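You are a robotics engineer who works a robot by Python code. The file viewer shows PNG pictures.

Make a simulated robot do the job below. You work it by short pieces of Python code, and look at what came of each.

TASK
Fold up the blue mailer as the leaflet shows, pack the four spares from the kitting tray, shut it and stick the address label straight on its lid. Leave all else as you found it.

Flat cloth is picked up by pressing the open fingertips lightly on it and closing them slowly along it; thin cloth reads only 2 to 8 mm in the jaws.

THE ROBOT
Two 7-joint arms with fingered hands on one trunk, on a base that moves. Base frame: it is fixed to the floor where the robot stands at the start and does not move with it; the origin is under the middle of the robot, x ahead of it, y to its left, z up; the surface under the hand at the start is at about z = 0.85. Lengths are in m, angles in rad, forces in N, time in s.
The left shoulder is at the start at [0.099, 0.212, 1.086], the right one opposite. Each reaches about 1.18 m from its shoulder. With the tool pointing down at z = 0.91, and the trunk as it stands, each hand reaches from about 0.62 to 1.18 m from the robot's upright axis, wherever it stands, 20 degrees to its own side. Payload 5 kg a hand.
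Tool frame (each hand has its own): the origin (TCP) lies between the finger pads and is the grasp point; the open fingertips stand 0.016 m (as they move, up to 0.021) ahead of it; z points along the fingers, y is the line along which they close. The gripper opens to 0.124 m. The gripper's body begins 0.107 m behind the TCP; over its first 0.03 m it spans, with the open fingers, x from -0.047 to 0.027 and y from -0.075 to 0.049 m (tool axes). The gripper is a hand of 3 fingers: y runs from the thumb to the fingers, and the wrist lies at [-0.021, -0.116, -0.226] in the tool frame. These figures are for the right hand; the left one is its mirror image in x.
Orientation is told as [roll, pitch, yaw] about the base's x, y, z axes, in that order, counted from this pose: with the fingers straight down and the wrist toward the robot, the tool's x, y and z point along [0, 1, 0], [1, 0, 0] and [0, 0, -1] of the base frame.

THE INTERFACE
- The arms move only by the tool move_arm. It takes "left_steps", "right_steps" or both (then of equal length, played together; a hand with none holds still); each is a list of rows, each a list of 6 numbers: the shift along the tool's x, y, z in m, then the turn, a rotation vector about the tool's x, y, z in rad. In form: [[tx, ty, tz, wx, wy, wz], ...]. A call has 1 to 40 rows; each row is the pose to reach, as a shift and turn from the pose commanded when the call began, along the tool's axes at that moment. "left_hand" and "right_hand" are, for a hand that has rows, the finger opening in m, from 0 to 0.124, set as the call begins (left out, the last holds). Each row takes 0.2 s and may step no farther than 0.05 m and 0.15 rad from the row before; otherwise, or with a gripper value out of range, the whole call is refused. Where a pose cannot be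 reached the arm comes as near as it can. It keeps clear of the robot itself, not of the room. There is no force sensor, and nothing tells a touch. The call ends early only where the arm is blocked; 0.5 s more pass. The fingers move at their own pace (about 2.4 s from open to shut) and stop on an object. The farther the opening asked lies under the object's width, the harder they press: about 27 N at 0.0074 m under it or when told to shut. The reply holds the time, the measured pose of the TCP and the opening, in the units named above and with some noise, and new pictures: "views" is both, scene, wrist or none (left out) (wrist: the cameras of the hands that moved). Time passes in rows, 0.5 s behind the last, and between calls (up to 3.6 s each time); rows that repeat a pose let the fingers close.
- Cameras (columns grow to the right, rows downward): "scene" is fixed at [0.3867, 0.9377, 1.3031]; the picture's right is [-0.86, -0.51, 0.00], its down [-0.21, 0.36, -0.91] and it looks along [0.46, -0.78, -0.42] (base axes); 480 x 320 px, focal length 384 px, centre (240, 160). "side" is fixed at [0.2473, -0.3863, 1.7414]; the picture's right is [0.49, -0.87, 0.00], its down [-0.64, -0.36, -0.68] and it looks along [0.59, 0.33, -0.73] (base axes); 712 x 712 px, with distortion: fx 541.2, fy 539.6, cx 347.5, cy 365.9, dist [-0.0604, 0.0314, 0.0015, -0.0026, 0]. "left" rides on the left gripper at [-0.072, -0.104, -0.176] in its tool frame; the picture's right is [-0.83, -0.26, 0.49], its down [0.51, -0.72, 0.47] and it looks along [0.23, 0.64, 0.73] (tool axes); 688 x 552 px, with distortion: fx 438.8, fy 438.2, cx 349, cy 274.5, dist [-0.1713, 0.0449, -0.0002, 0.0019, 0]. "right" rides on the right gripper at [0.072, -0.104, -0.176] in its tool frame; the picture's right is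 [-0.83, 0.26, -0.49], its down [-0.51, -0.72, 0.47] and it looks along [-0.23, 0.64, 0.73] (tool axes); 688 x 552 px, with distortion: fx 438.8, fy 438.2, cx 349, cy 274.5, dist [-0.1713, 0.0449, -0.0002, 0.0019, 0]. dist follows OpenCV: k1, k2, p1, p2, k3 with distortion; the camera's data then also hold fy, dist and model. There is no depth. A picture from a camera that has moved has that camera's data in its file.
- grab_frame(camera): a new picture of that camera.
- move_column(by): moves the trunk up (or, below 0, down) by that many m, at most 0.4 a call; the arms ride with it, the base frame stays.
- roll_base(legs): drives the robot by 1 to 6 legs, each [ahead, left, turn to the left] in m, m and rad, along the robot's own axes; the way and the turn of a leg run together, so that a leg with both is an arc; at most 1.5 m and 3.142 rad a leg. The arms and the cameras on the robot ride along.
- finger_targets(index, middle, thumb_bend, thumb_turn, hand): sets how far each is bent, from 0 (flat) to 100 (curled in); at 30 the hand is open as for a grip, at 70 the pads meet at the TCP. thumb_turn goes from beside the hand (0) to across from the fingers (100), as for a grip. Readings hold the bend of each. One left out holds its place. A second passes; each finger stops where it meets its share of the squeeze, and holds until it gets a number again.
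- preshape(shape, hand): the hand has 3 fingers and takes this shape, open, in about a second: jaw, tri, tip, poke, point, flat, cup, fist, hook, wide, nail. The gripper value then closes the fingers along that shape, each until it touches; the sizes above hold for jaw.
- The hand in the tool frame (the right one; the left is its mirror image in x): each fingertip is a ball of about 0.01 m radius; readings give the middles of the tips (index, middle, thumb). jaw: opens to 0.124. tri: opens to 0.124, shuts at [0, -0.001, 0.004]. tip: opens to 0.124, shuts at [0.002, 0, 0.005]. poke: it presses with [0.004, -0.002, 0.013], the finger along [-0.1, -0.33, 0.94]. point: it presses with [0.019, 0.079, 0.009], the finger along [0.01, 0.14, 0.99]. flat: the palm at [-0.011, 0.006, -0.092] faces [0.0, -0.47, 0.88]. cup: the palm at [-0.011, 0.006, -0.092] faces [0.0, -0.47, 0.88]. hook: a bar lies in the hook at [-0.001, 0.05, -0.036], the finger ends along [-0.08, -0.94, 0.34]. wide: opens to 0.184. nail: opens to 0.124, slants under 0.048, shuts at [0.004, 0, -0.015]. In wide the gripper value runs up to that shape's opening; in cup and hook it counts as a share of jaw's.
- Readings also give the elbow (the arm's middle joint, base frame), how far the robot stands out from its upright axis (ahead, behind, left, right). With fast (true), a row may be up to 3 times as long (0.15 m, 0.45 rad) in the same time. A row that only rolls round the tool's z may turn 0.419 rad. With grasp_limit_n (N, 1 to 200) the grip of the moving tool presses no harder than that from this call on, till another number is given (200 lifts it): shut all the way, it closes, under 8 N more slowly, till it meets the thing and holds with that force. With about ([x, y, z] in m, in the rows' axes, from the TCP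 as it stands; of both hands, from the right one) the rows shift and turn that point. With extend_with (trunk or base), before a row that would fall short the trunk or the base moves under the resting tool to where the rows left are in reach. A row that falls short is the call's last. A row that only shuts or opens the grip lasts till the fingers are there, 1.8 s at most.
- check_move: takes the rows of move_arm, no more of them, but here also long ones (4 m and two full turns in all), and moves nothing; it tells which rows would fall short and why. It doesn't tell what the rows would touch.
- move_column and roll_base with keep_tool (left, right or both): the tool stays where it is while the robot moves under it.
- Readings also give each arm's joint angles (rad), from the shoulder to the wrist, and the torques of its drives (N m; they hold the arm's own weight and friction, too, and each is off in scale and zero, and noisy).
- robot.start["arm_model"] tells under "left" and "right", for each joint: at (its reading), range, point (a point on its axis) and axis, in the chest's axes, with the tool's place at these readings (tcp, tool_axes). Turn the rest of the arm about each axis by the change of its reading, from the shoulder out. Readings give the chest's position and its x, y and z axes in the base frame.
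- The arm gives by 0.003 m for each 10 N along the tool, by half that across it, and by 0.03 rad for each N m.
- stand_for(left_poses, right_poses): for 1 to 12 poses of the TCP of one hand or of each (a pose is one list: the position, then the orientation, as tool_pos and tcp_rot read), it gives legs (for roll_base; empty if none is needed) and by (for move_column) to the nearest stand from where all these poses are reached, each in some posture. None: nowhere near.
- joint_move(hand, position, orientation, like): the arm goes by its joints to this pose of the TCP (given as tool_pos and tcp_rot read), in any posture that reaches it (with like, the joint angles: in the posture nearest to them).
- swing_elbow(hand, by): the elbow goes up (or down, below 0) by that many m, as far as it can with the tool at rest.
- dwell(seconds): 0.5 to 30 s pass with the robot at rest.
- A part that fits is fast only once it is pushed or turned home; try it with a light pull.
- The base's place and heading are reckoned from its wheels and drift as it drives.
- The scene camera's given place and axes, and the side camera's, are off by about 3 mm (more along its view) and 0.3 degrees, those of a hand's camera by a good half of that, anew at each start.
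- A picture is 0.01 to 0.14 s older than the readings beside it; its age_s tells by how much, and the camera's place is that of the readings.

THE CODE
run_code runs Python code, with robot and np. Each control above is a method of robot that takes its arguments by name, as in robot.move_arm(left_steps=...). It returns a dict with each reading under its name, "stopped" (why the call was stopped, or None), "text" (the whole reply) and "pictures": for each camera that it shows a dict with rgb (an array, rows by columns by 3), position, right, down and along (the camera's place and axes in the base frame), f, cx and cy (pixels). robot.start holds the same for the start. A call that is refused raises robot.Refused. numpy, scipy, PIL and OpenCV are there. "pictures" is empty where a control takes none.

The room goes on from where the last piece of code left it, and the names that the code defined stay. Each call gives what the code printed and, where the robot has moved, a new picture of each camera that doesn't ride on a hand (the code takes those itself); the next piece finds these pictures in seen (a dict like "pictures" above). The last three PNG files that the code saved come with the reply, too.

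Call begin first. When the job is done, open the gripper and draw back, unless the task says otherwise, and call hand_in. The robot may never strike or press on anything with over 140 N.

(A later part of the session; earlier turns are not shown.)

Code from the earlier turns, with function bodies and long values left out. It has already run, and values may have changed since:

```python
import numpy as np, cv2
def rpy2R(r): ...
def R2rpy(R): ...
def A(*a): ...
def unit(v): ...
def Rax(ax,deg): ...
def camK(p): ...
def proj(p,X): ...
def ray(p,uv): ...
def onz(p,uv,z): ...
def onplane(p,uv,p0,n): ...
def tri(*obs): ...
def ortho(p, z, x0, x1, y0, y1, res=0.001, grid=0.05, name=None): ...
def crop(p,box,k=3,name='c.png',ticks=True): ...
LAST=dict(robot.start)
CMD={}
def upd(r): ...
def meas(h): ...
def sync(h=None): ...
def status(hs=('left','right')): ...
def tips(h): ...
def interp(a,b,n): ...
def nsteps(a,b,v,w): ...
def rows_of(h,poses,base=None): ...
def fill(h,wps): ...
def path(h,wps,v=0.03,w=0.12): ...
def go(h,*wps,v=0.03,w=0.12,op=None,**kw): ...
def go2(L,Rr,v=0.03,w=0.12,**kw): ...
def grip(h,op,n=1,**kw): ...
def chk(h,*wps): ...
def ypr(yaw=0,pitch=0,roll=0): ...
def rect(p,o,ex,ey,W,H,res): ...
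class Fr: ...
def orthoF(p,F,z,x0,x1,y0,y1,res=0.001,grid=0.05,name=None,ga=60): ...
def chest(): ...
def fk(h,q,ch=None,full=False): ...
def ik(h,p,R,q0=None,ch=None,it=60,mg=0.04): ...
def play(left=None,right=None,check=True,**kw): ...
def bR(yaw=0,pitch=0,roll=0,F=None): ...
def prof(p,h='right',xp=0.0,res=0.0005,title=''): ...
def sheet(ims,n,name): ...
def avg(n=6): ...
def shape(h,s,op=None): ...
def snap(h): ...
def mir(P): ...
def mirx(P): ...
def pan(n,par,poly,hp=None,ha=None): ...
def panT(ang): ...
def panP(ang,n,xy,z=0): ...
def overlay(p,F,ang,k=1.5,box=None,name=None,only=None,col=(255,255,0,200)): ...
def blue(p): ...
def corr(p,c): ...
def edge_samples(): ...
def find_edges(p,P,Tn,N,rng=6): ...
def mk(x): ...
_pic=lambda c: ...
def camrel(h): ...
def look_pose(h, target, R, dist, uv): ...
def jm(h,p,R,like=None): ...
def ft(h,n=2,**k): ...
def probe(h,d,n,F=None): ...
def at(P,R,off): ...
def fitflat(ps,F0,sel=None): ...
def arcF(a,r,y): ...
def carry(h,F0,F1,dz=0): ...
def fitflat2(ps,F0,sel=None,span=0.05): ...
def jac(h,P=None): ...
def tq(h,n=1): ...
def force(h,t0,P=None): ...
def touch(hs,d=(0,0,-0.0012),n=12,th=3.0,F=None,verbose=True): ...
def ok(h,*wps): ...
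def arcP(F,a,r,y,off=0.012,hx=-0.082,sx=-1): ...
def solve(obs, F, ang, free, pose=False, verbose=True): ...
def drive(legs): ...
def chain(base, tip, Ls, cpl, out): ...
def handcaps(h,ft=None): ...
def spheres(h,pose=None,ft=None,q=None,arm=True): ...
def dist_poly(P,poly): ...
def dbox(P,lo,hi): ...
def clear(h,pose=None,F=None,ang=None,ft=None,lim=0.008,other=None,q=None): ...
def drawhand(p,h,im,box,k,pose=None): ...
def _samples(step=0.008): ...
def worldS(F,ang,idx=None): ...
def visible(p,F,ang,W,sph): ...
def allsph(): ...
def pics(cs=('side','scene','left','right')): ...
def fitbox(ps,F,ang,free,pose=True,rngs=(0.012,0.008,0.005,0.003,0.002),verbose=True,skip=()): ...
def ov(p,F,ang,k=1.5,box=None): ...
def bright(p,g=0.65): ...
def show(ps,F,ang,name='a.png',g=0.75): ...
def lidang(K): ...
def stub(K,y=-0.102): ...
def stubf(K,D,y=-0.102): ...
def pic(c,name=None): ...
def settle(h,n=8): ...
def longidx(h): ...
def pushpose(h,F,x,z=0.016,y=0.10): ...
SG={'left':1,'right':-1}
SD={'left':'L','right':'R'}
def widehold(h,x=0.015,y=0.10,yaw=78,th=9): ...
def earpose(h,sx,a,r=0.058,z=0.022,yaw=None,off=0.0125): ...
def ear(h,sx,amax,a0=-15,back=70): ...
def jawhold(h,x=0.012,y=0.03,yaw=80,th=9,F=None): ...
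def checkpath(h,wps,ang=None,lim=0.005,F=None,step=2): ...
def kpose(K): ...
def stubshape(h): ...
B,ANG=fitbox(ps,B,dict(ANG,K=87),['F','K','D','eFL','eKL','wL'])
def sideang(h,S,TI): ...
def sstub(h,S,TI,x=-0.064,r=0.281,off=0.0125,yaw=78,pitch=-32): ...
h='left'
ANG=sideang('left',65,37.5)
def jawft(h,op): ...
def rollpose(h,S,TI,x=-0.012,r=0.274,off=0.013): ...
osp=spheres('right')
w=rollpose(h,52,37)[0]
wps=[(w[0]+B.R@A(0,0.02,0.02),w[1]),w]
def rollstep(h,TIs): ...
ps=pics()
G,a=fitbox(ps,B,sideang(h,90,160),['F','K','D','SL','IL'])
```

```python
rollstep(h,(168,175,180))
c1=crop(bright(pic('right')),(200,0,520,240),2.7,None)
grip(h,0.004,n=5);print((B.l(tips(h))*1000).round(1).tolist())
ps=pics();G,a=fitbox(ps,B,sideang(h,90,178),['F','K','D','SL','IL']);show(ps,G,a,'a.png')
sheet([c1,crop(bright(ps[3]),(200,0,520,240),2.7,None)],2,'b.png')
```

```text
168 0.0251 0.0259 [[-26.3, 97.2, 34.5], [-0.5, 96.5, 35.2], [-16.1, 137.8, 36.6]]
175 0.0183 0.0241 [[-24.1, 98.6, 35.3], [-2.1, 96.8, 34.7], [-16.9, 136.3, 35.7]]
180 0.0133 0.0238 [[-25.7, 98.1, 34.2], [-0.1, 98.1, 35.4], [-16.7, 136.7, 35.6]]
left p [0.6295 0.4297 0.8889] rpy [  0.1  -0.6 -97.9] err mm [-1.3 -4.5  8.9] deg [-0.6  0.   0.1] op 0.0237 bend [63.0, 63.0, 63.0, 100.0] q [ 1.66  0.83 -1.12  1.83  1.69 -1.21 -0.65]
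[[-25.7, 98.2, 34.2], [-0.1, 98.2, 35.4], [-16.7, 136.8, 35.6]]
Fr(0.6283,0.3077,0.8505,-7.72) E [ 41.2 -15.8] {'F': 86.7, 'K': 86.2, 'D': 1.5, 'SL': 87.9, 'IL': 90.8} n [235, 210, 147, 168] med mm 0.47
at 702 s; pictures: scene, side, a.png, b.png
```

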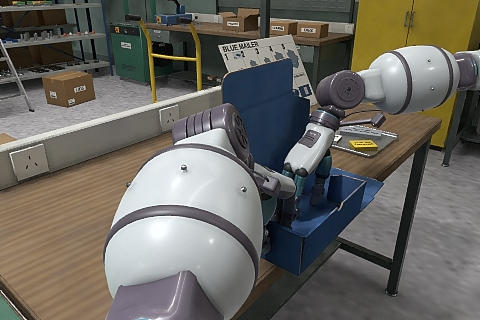

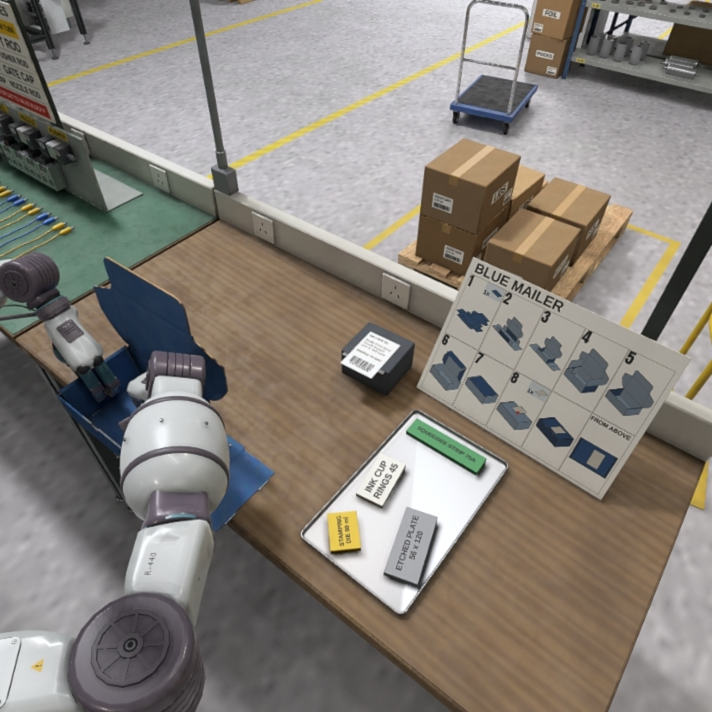

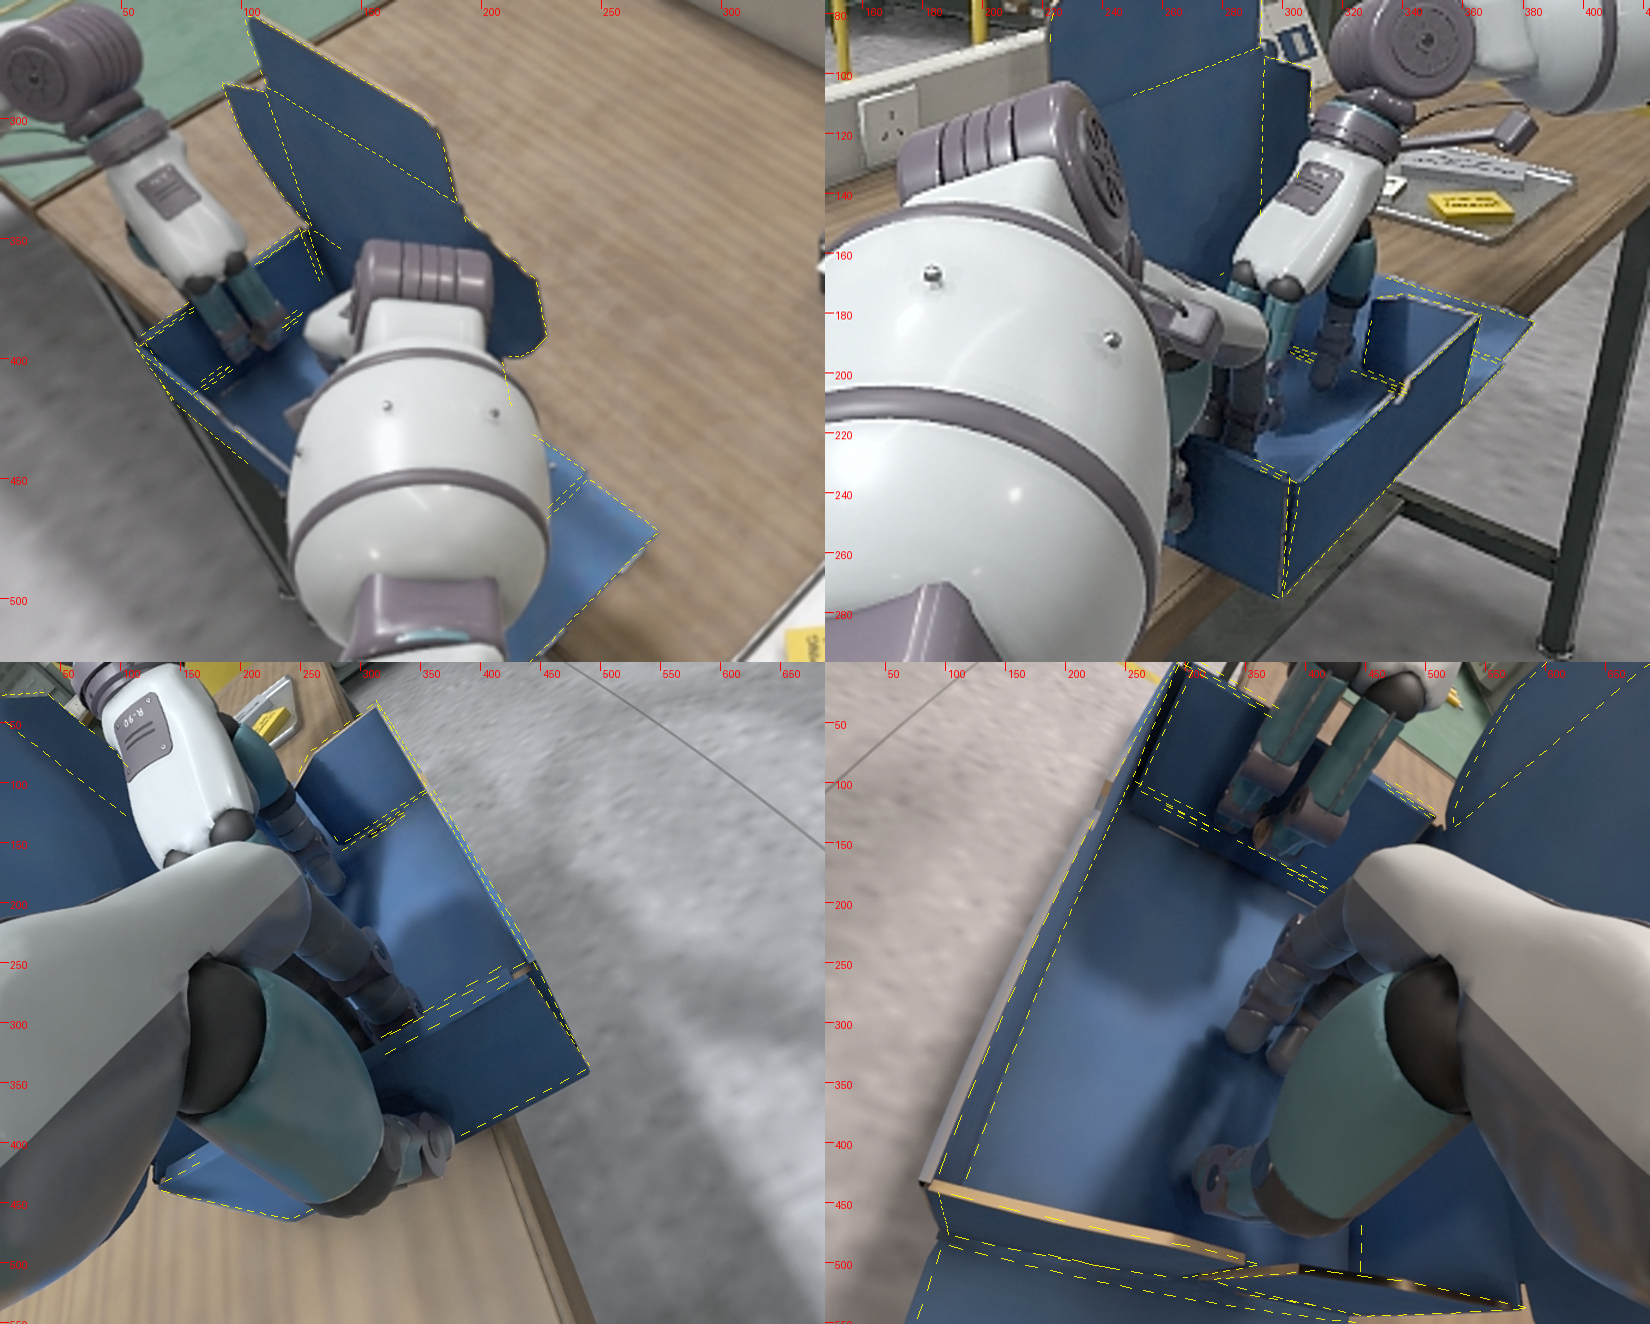

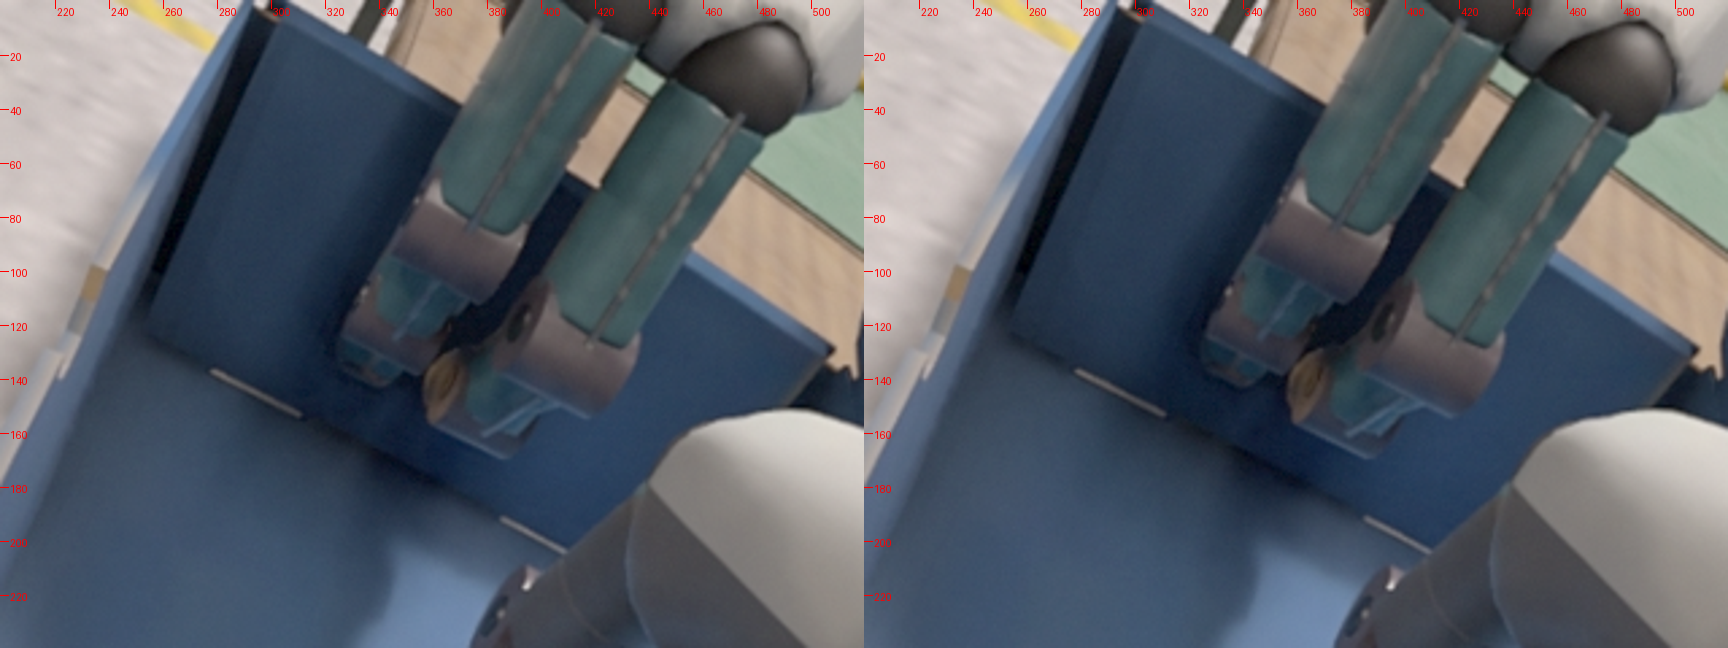

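```python
ims=[]
for dz in (0.006,0.005):
    go(h,CMD[h][0]+A(0,0,dz),v=0.002,quiet=True,check=False)
    print(LAST['left_opening'],(B.l(tips(h))*1000).round(1).tolist(),((meas(h)[0]-CMD[h][0])*1000).round(1),LAST['left_joint torques'])
    ims.append(crop(bright(pic('right')),(200,0,520,240),2.7,None))
sheet(ims,2,'b.png')
```

```text
0.0231 [[-26.8, 99.2, 34.3], [-1.5, 98.7, 35.5], [-17.7, 137.0, 36.0]] [-2.6 -3.8  3.1] [35.6, 10.86, 15.03, 5.17, 0.34, -1.42, -0.76]
0.0214 [[-25.5, 102.5, 35.7], [-0.5, 101.1, 36.1], [-18.0, 137.7, 37.4]] [-1.3 -2.  -0.9] [45.58, 9.42, 22.92, 6.82, 1.09, -0.08, -0.94]
at 704 s; pictures: scene, side, b.png
```

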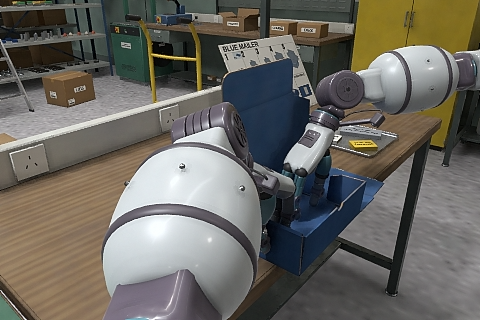

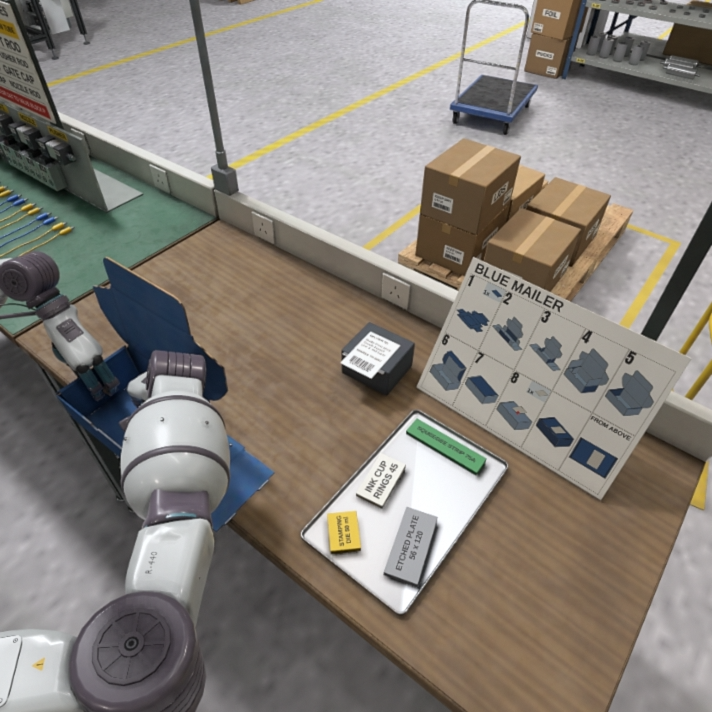

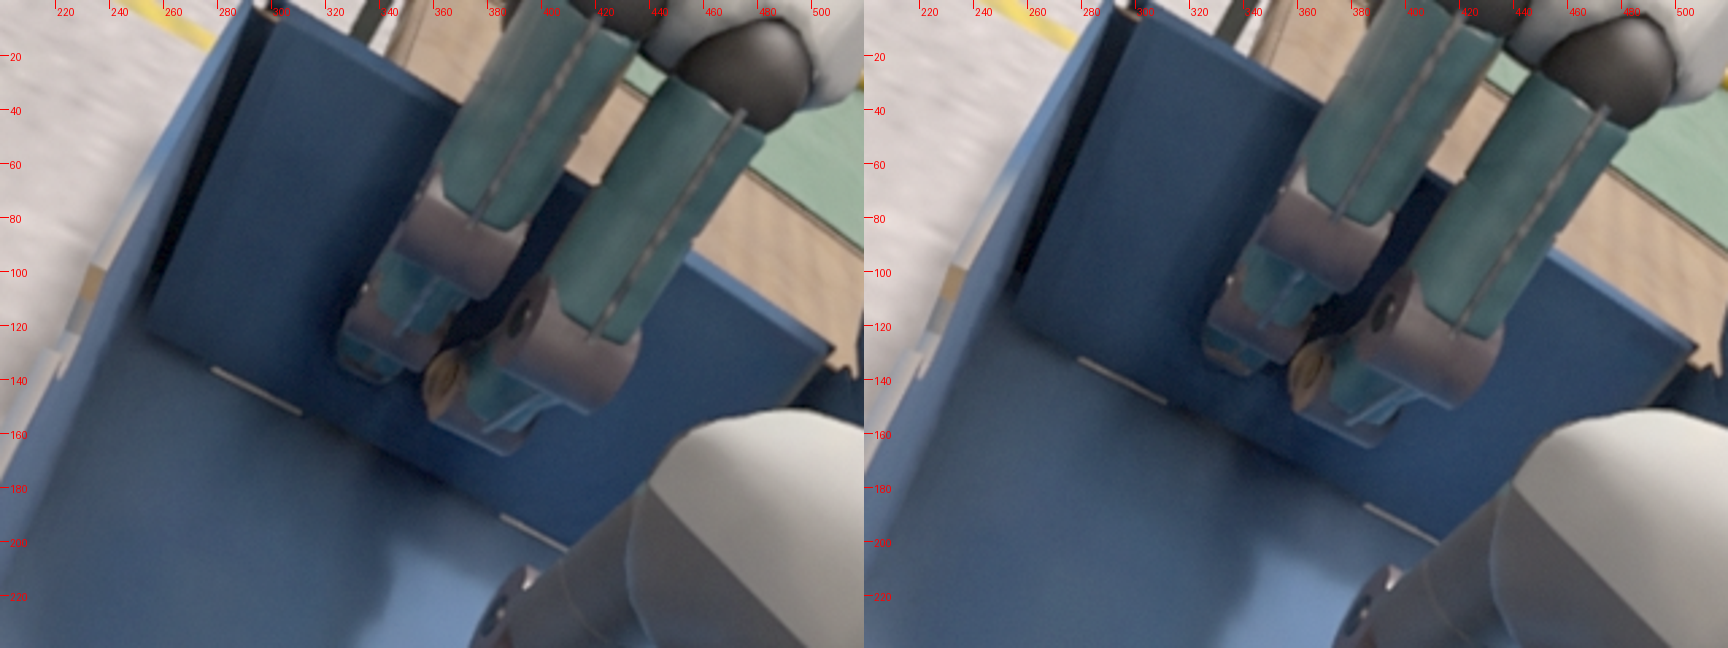

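```python
p0=B.l(CMD[h][0]);print(p0)
grip(h,0.031,n=3,quiet=True);print((B.l(tips(h))*1000).round(1).tolist())
go(h,B.w(p0[0],0.1185,0.0215),v=0.004,quiet=True,check=False);print(LAST['left_opening'],(B.l(tips(h))*1000).round(1).tolist(),((meas(h)[0]-CMD[h][0])*1000).round(1))
c1=crop(bright(pic('right')),(200,0,520,240),2.7,None)
play(left=interp(CMD[h],(B.w(p0[0],0.1235,0.0225),CMD[h][1]),3)+[(B.w(p0[0],0.1235,0.0225),CMD[h][1])]*5,lo=0.0,quiet=True,check=False)
print(LAST['left_opening'],(B.l(tips(h))*1000).round(1).tolist(),((meas(h)[0]-CMD[h][0])*1000).round(1))
sheet([c1,crop(bright(pic('right')),(200,0,520,240),2.7,None)],2,'b.png')
```

```text
[-0.0158  0.1246  0.0405]
[[-23.9, 99.9, 37.8], [0.1, 100.4, 37.0], [-15.4, 151.1, 38.2]]
0.0314 [[-24.4, 92.4, 18.5], [-0.4, 93.0, 17.7], [-15.8, 143.6, 19.0]] [-0.5 -0.3  1. ]
0.0157 [[-24.5, 110.6, 18.4], [-0.4, 109.7, 18.9], [-17.2, 135.3, 21.3]] [ 0.3  2.2 -0.7]
at 711 s; pictures: scene, side, b.png
```

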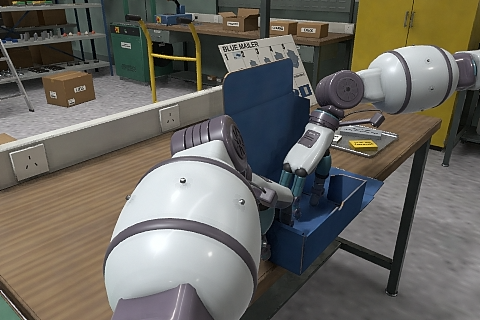

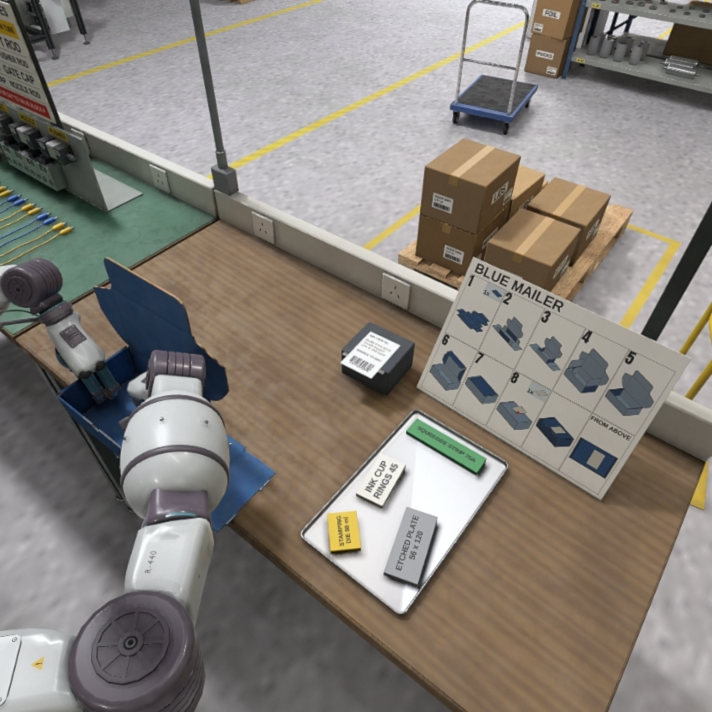

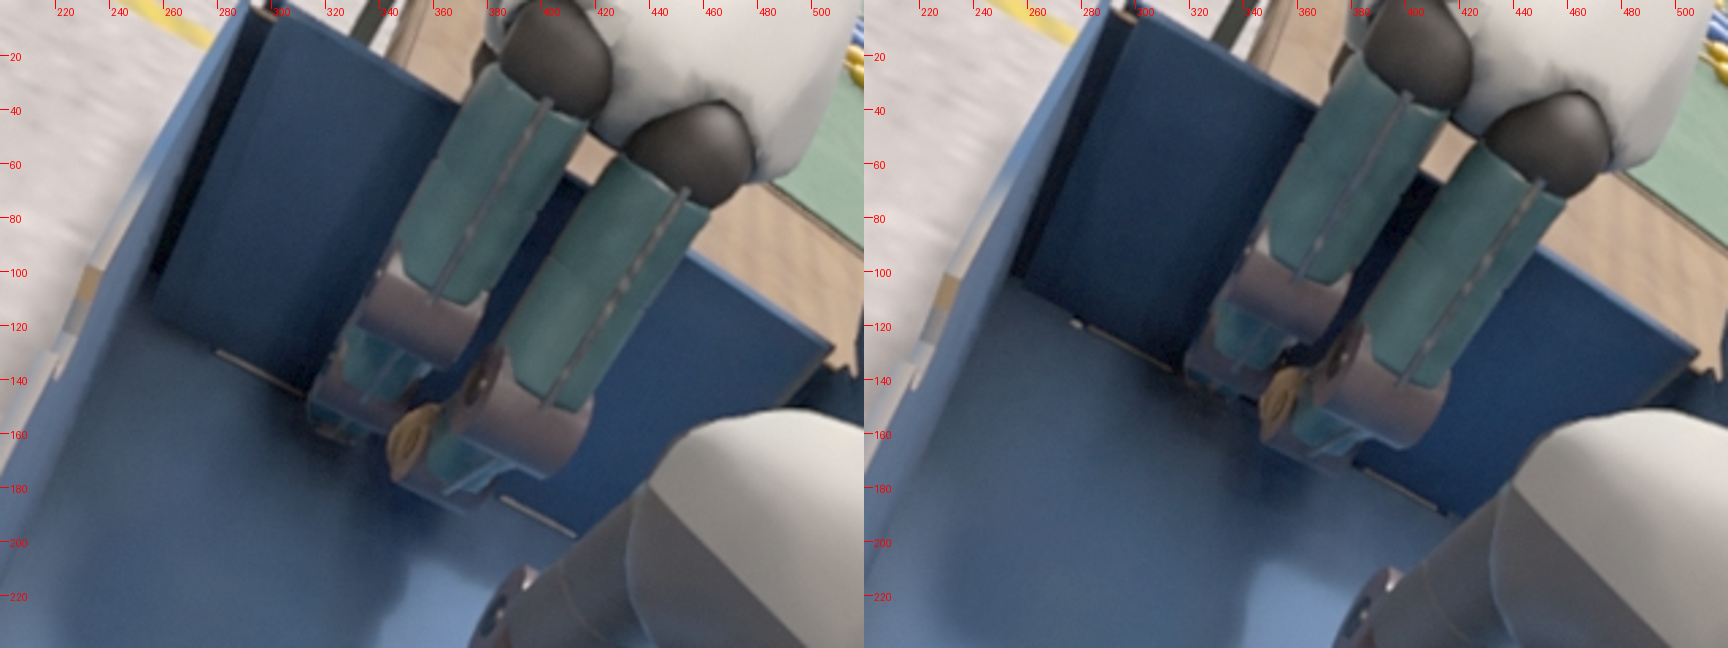

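```python
upd(robot.dwell(seconds=1.5));print(LAST['left_opening'],(B.l(tips(h))*1000).round(1).tolist())
go(h,CMD[h][0]+A(0,0,-0.003),v=0.001,quiet=True,check=False);print(LAST['left_opening'],(B.l(tips(h))*1000).round(1).tolist(),((meas(h)[0]-CMD[h][0])*1000).round(1))
c1=crop(bright(pic('right')),(240,60,460,220),4,None)
go(h,CMD[h][0]+A(0,0,0.002),v=0.001,quiet=True,check=False)
grip(h,0.05,n=6,quiet=True)
go(h,CMD[h][0]+A(0,0,0.05),v=0.01,quiet=True)
sheet([c1,crop(bright(pic('right')),(240,60,460,220),4,None)],2,'b.png')
ps=pics();G,a=fitbox(ps,B,sideang(h,90,178),['F','K','D','SL','IL']);show(ps,G,a,'a.png')
```

```text
0.0124 [[-24.9, 111.8, 18.4], [-0.9, 111.4, 17.9], [-17.1, 135.6, 19.8]]
0.0124 [[-24.7, 111.6, 18.1], [-1.8, 111.4, 17.9], [-16.9, 135.4, 19.5]] [-0.6  2.5  1.5]
Fr(0.6276,0.3071,0.8505,-7.52) E [ 40.6 -16.5] {'F': 87.3, 'K': 86.4, 'D': 1.1, 'SL': 89.3, 'IL': 89.3} n [250, 207, 153, 180] med mm 0.48
at 718 s; pictures: scene, side, b.png, a.png
```

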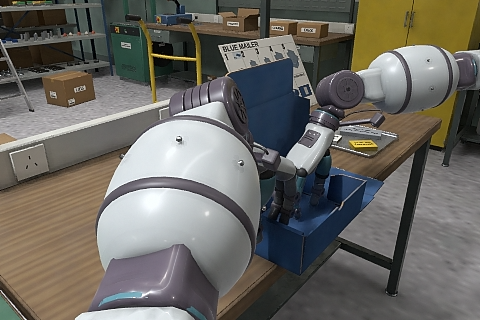

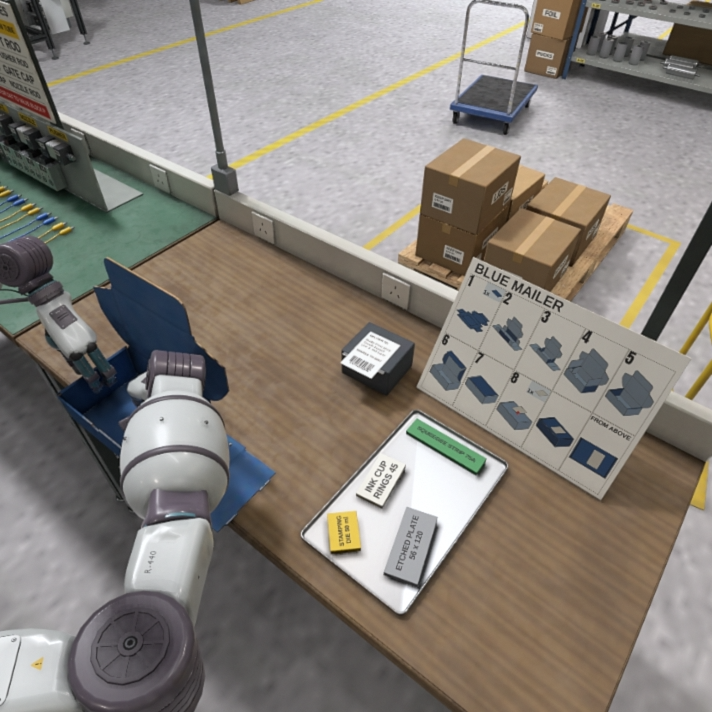

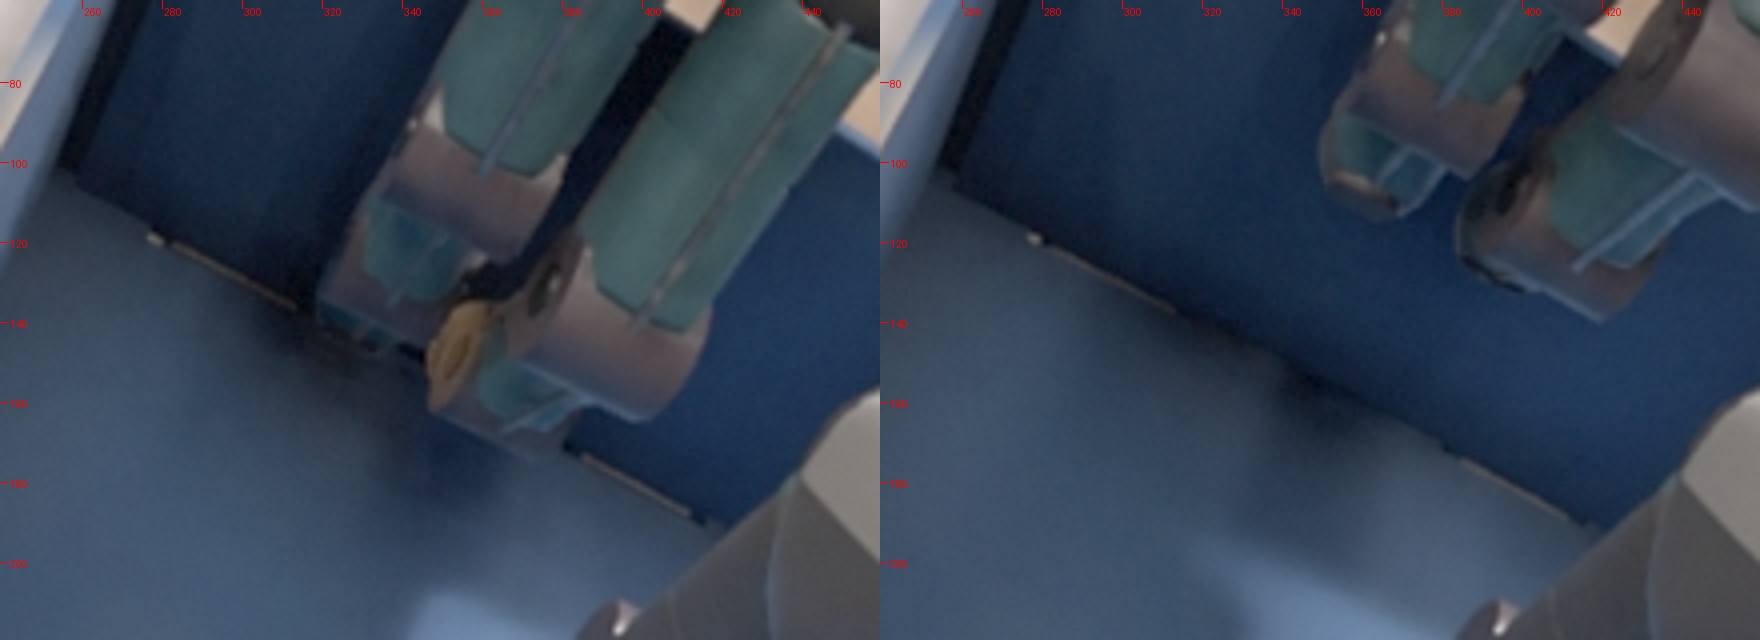

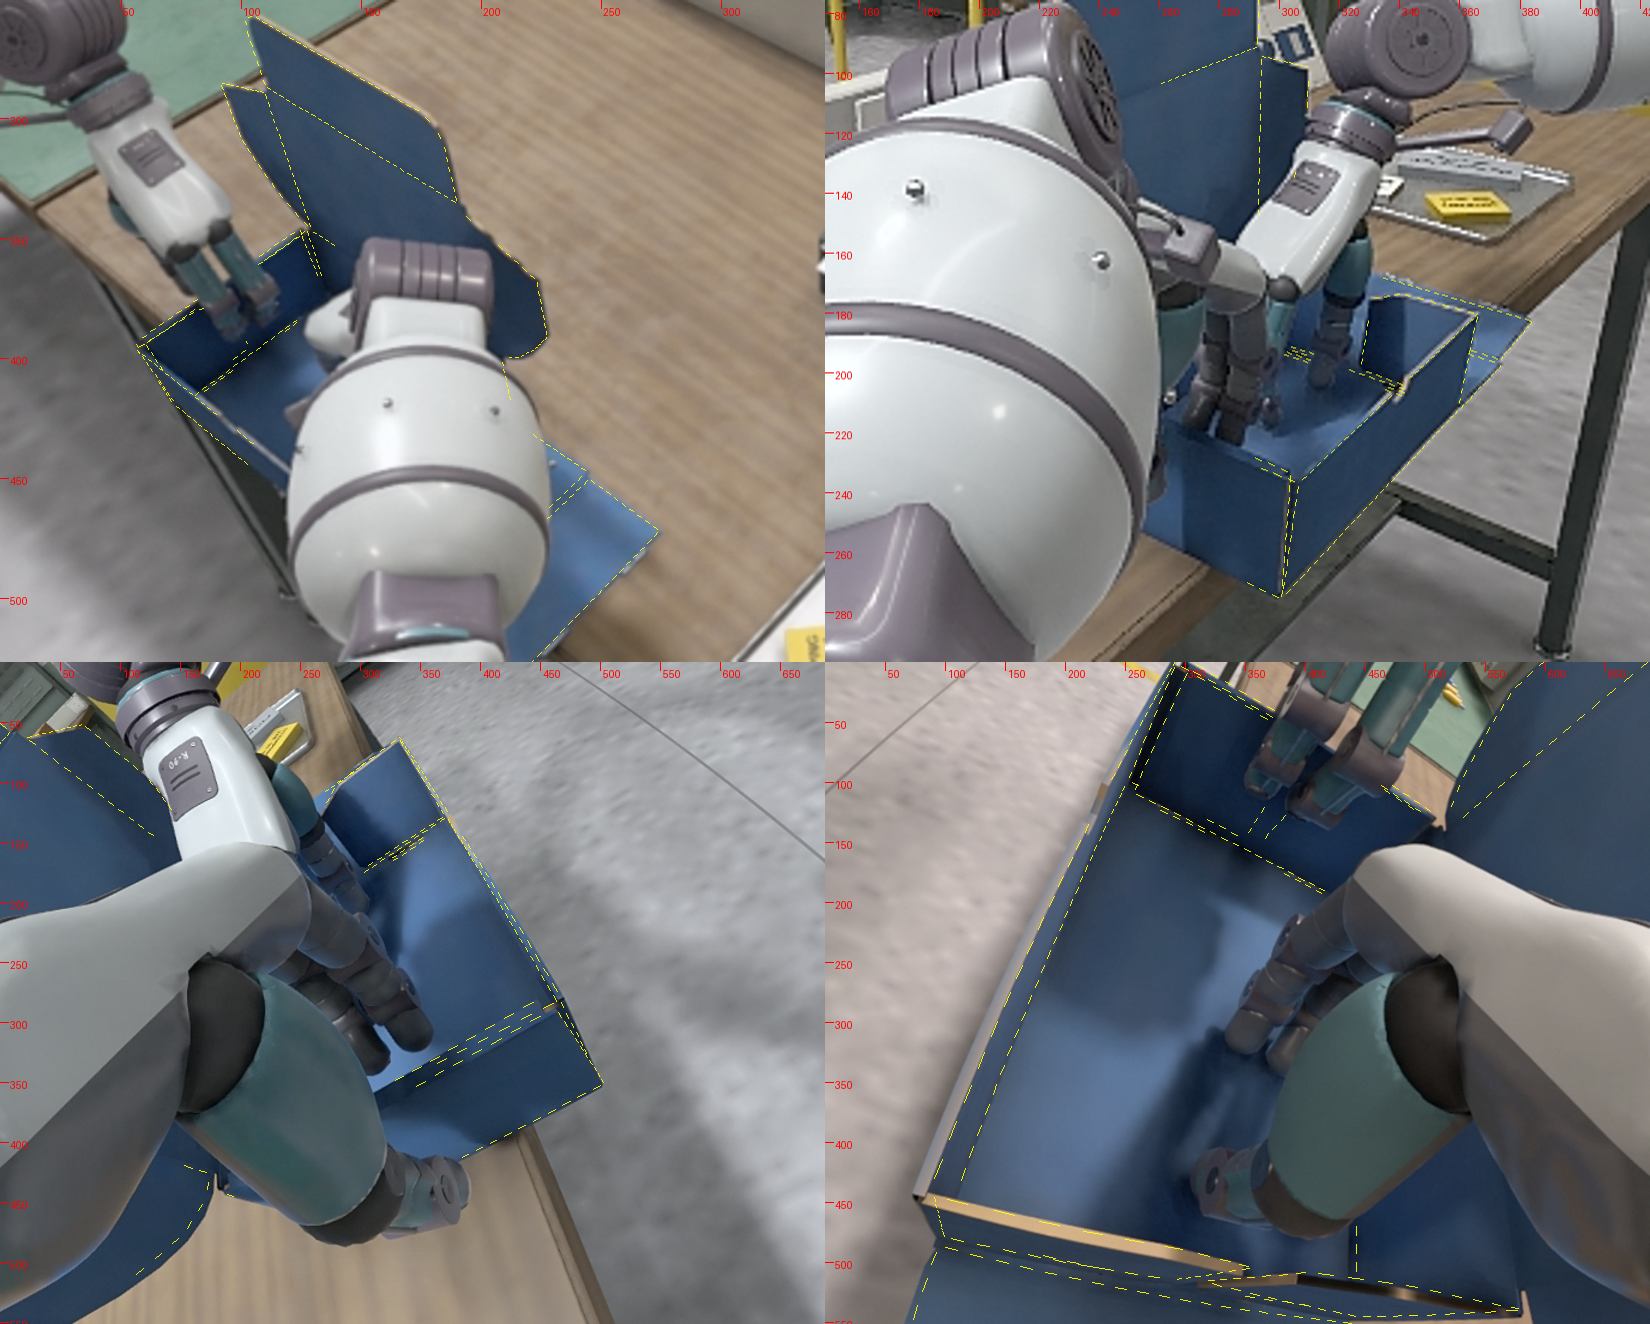

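```python
import inspect,glob,os
ANG.update(SL=90,TL=90,IL=90,F=87,K=86.4,D=1)
B=G
print(ANG, B.o, B.yaw)
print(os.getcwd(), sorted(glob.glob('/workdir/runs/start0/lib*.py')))
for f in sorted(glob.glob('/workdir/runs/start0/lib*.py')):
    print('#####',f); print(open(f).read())
```

```text
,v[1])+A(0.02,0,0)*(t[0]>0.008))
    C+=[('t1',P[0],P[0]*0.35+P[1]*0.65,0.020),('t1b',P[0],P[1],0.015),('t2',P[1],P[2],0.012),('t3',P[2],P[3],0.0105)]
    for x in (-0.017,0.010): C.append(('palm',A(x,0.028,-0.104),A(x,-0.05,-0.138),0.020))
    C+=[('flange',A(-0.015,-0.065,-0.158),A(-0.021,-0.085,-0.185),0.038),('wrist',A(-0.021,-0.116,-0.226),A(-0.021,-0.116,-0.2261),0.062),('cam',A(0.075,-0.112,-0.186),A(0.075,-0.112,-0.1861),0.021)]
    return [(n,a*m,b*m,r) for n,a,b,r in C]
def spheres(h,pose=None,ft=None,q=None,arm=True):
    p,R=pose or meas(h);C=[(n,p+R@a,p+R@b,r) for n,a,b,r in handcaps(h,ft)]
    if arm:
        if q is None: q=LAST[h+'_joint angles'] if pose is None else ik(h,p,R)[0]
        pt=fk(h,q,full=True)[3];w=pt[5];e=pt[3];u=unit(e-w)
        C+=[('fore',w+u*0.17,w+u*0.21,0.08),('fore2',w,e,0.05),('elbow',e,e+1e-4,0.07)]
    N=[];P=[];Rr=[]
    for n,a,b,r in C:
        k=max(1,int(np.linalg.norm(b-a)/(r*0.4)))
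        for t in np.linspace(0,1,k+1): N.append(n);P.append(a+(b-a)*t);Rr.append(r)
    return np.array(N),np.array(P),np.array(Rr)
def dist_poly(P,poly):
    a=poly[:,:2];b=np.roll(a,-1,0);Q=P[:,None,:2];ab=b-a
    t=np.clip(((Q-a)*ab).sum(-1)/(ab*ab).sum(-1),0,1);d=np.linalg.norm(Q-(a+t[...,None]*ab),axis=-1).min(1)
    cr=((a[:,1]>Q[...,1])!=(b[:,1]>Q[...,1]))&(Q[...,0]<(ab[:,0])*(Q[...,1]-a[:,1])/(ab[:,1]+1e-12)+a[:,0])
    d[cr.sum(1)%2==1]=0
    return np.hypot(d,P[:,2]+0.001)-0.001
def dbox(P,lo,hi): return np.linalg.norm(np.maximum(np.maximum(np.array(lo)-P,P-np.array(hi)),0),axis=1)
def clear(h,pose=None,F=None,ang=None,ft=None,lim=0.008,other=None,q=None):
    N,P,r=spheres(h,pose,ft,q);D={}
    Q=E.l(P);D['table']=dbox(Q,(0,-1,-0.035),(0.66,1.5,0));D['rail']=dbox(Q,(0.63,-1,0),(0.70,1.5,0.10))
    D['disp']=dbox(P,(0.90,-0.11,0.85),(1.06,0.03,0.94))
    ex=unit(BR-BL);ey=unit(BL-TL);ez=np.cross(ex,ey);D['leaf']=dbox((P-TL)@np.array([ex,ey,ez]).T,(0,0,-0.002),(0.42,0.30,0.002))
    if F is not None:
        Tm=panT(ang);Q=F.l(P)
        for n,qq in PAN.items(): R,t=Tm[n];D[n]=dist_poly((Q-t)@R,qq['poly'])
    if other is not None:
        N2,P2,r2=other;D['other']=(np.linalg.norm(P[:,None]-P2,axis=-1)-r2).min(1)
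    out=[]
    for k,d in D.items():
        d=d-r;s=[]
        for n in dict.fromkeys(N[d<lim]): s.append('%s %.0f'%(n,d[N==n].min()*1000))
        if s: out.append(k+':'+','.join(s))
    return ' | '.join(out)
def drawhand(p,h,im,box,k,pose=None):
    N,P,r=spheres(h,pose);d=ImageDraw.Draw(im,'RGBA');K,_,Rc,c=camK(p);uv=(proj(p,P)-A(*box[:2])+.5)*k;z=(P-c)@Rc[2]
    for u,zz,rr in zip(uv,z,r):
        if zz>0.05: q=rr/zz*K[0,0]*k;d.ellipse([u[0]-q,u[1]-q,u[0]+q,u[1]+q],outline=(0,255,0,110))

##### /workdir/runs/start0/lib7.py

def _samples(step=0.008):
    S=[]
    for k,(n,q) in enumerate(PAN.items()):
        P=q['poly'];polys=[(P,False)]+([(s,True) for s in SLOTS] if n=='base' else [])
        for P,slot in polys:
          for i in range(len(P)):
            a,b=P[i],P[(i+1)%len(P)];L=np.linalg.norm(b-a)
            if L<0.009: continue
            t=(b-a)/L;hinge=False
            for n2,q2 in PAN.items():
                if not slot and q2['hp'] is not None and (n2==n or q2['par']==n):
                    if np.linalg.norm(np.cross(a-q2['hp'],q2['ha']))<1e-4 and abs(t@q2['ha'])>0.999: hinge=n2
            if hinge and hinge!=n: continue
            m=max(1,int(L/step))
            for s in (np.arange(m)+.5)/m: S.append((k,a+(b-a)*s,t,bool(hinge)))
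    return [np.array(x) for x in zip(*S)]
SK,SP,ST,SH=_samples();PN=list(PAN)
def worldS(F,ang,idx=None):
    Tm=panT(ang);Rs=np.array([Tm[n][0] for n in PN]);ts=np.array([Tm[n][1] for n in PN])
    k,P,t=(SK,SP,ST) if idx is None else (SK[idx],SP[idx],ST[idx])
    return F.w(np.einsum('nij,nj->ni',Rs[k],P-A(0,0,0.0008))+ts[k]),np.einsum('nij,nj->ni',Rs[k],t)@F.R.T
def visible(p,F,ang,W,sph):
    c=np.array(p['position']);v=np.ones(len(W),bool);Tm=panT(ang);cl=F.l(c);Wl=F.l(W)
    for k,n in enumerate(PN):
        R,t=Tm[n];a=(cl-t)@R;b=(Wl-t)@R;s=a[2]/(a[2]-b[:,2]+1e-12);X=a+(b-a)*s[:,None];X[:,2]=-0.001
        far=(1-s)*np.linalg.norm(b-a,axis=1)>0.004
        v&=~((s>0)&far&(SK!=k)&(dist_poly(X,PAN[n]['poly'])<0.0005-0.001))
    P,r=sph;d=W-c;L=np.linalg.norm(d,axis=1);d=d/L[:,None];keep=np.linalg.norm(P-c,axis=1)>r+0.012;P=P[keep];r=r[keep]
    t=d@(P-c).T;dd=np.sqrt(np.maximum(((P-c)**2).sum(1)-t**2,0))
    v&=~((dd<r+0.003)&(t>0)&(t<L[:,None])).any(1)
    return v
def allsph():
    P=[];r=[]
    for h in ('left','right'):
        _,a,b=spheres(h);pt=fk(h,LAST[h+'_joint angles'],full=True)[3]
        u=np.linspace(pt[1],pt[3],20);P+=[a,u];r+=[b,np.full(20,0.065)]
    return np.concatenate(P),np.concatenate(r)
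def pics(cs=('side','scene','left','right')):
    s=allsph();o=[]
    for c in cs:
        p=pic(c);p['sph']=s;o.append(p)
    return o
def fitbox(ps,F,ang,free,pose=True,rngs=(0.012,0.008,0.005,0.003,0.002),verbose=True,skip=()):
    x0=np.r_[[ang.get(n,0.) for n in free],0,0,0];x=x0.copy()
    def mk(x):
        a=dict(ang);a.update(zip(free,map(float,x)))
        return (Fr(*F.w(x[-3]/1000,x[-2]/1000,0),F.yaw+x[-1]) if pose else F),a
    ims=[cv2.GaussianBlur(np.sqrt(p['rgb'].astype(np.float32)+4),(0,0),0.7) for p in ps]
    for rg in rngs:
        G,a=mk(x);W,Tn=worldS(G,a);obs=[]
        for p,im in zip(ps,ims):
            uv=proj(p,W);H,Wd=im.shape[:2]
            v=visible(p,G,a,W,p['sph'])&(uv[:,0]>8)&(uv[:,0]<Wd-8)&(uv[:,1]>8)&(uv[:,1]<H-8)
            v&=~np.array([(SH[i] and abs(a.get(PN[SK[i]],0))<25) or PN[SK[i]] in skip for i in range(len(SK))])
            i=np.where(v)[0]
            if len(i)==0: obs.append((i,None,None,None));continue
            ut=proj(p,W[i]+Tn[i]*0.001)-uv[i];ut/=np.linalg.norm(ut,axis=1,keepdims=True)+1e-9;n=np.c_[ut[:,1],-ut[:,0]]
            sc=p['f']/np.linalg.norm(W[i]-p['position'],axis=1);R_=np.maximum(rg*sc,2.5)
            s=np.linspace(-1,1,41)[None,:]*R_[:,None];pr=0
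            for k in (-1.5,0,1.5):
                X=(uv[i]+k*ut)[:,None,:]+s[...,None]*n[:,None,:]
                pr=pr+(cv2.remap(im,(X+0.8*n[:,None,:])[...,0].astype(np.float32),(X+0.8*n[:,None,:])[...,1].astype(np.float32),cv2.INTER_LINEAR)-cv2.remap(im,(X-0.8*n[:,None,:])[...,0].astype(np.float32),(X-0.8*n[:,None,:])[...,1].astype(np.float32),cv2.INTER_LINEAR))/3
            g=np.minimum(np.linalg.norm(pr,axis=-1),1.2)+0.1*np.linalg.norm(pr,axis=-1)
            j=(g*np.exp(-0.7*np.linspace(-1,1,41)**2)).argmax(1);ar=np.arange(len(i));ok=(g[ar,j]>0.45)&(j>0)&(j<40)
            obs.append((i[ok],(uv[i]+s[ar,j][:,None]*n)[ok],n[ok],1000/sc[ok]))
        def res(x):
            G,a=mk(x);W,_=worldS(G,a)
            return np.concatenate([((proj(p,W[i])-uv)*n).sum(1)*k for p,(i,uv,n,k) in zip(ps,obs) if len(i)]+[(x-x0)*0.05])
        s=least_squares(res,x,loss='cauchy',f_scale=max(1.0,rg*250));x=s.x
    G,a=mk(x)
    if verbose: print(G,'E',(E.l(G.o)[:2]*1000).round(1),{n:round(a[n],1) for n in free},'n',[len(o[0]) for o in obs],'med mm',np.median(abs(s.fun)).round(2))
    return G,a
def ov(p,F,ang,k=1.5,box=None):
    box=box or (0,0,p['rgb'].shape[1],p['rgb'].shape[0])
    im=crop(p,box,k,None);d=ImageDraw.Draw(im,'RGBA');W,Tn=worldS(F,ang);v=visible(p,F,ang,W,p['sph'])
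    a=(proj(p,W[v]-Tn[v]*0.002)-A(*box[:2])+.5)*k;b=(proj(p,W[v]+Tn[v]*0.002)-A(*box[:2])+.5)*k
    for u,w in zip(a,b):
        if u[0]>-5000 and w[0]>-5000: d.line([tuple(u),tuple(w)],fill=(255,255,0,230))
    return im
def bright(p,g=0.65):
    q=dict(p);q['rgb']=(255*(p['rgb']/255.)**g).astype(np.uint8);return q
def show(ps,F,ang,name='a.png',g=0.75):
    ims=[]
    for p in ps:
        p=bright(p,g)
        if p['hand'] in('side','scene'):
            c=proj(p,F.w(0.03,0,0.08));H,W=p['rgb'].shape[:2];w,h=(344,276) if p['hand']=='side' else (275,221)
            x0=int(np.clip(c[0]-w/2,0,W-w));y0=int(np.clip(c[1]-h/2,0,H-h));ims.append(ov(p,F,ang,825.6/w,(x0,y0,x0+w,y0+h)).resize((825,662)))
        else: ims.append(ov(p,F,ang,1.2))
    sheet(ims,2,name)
at 718 s; pictures: none, as the robot has not moved
```

```python
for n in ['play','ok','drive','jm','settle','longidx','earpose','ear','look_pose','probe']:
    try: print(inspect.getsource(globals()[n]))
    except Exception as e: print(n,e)
status()
p,R=CMD['left'];go('left',p+A(0,0,0.07))
ps=pics();G,a=fitbox(ps,B,ANG,['SL','SR','F','K','eFR','eKR','D']);show(ps,G,a)
print(ANG)
```

```text
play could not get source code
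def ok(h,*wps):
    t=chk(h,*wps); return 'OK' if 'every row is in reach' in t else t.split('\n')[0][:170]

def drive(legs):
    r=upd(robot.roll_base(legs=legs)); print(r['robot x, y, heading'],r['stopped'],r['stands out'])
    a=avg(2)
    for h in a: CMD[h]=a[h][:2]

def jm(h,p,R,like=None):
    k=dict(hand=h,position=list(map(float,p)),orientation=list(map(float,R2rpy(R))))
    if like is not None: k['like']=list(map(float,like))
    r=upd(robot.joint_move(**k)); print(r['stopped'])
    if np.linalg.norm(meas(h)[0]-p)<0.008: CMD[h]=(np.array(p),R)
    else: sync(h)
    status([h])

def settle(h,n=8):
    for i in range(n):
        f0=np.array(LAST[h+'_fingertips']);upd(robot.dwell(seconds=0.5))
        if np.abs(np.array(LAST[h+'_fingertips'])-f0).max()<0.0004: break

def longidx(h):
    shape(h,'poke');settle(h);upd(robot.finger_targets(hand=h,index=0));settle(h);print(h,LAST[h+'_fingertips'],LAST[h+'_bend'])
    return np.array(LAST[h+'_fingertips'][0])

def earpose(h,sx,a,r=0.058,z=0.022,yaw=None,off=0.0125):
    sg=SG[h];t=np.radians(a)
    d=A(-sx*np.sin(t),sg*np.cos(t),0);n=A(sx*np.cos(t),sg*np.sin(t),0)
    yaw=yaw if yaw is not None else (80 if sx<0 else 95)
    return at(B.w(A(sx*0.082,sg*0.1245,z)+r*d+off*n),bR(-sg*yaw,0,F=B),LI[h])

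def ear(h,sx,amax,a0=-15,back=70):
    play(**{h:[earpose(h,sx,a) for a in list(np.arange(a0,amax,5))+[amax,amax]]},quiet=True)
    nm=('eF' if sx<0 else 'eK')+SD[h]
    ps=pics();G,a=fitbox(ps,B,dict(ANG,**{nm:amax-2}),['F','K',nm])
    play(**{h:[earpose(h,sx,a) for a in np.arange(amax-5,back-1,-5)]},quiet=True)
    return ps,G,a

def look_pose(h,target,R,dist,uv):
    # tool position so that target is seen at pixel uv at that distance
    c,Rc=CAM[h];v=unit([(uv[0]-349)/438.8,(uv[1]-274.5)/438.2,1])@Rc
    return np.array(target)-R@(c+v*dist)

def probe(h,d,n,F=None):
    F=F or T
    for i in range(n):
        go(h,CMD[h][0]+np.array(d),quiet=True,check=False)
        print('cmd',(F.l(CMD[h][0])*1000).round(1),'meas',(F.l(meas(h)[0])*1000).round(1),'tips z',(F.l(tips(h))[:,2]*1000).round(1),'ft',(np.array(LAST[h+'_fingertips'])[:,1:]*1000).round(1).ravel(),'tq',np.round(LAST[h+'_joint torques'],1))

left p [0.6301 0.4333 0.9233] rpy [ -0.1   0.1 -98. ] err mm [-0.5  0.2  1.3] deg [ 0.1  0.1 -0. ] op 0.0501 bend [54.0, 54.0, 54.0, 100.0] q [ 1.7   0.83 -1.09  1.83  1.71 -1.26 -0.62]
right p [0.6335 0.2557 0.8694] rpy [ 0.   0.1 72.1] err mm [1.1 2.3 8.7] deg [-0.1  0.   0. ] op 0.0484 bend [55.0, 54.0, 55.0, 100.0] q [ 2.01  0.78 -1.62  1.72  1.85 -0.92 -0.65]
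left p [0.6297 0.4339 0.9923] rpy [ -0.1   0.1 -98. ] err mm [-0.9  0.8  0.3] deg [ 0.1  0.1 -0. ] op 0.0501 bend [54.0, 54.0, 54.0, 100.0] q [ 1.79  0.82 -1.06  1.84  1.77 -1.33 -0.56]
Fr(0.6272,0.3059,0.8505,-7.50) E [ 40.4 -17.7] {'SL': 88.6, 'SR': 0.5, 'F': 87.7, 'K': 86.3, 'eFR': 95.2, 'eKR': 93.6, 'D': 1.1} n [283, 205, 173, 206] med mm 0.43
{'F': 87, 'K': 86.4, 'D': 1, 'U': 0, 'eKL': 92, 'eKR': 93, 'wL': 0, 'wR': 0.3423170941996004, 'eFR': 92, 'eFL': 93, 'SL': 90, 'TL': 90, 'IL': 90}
at 719 s; pictures: scene, side, a.png
```

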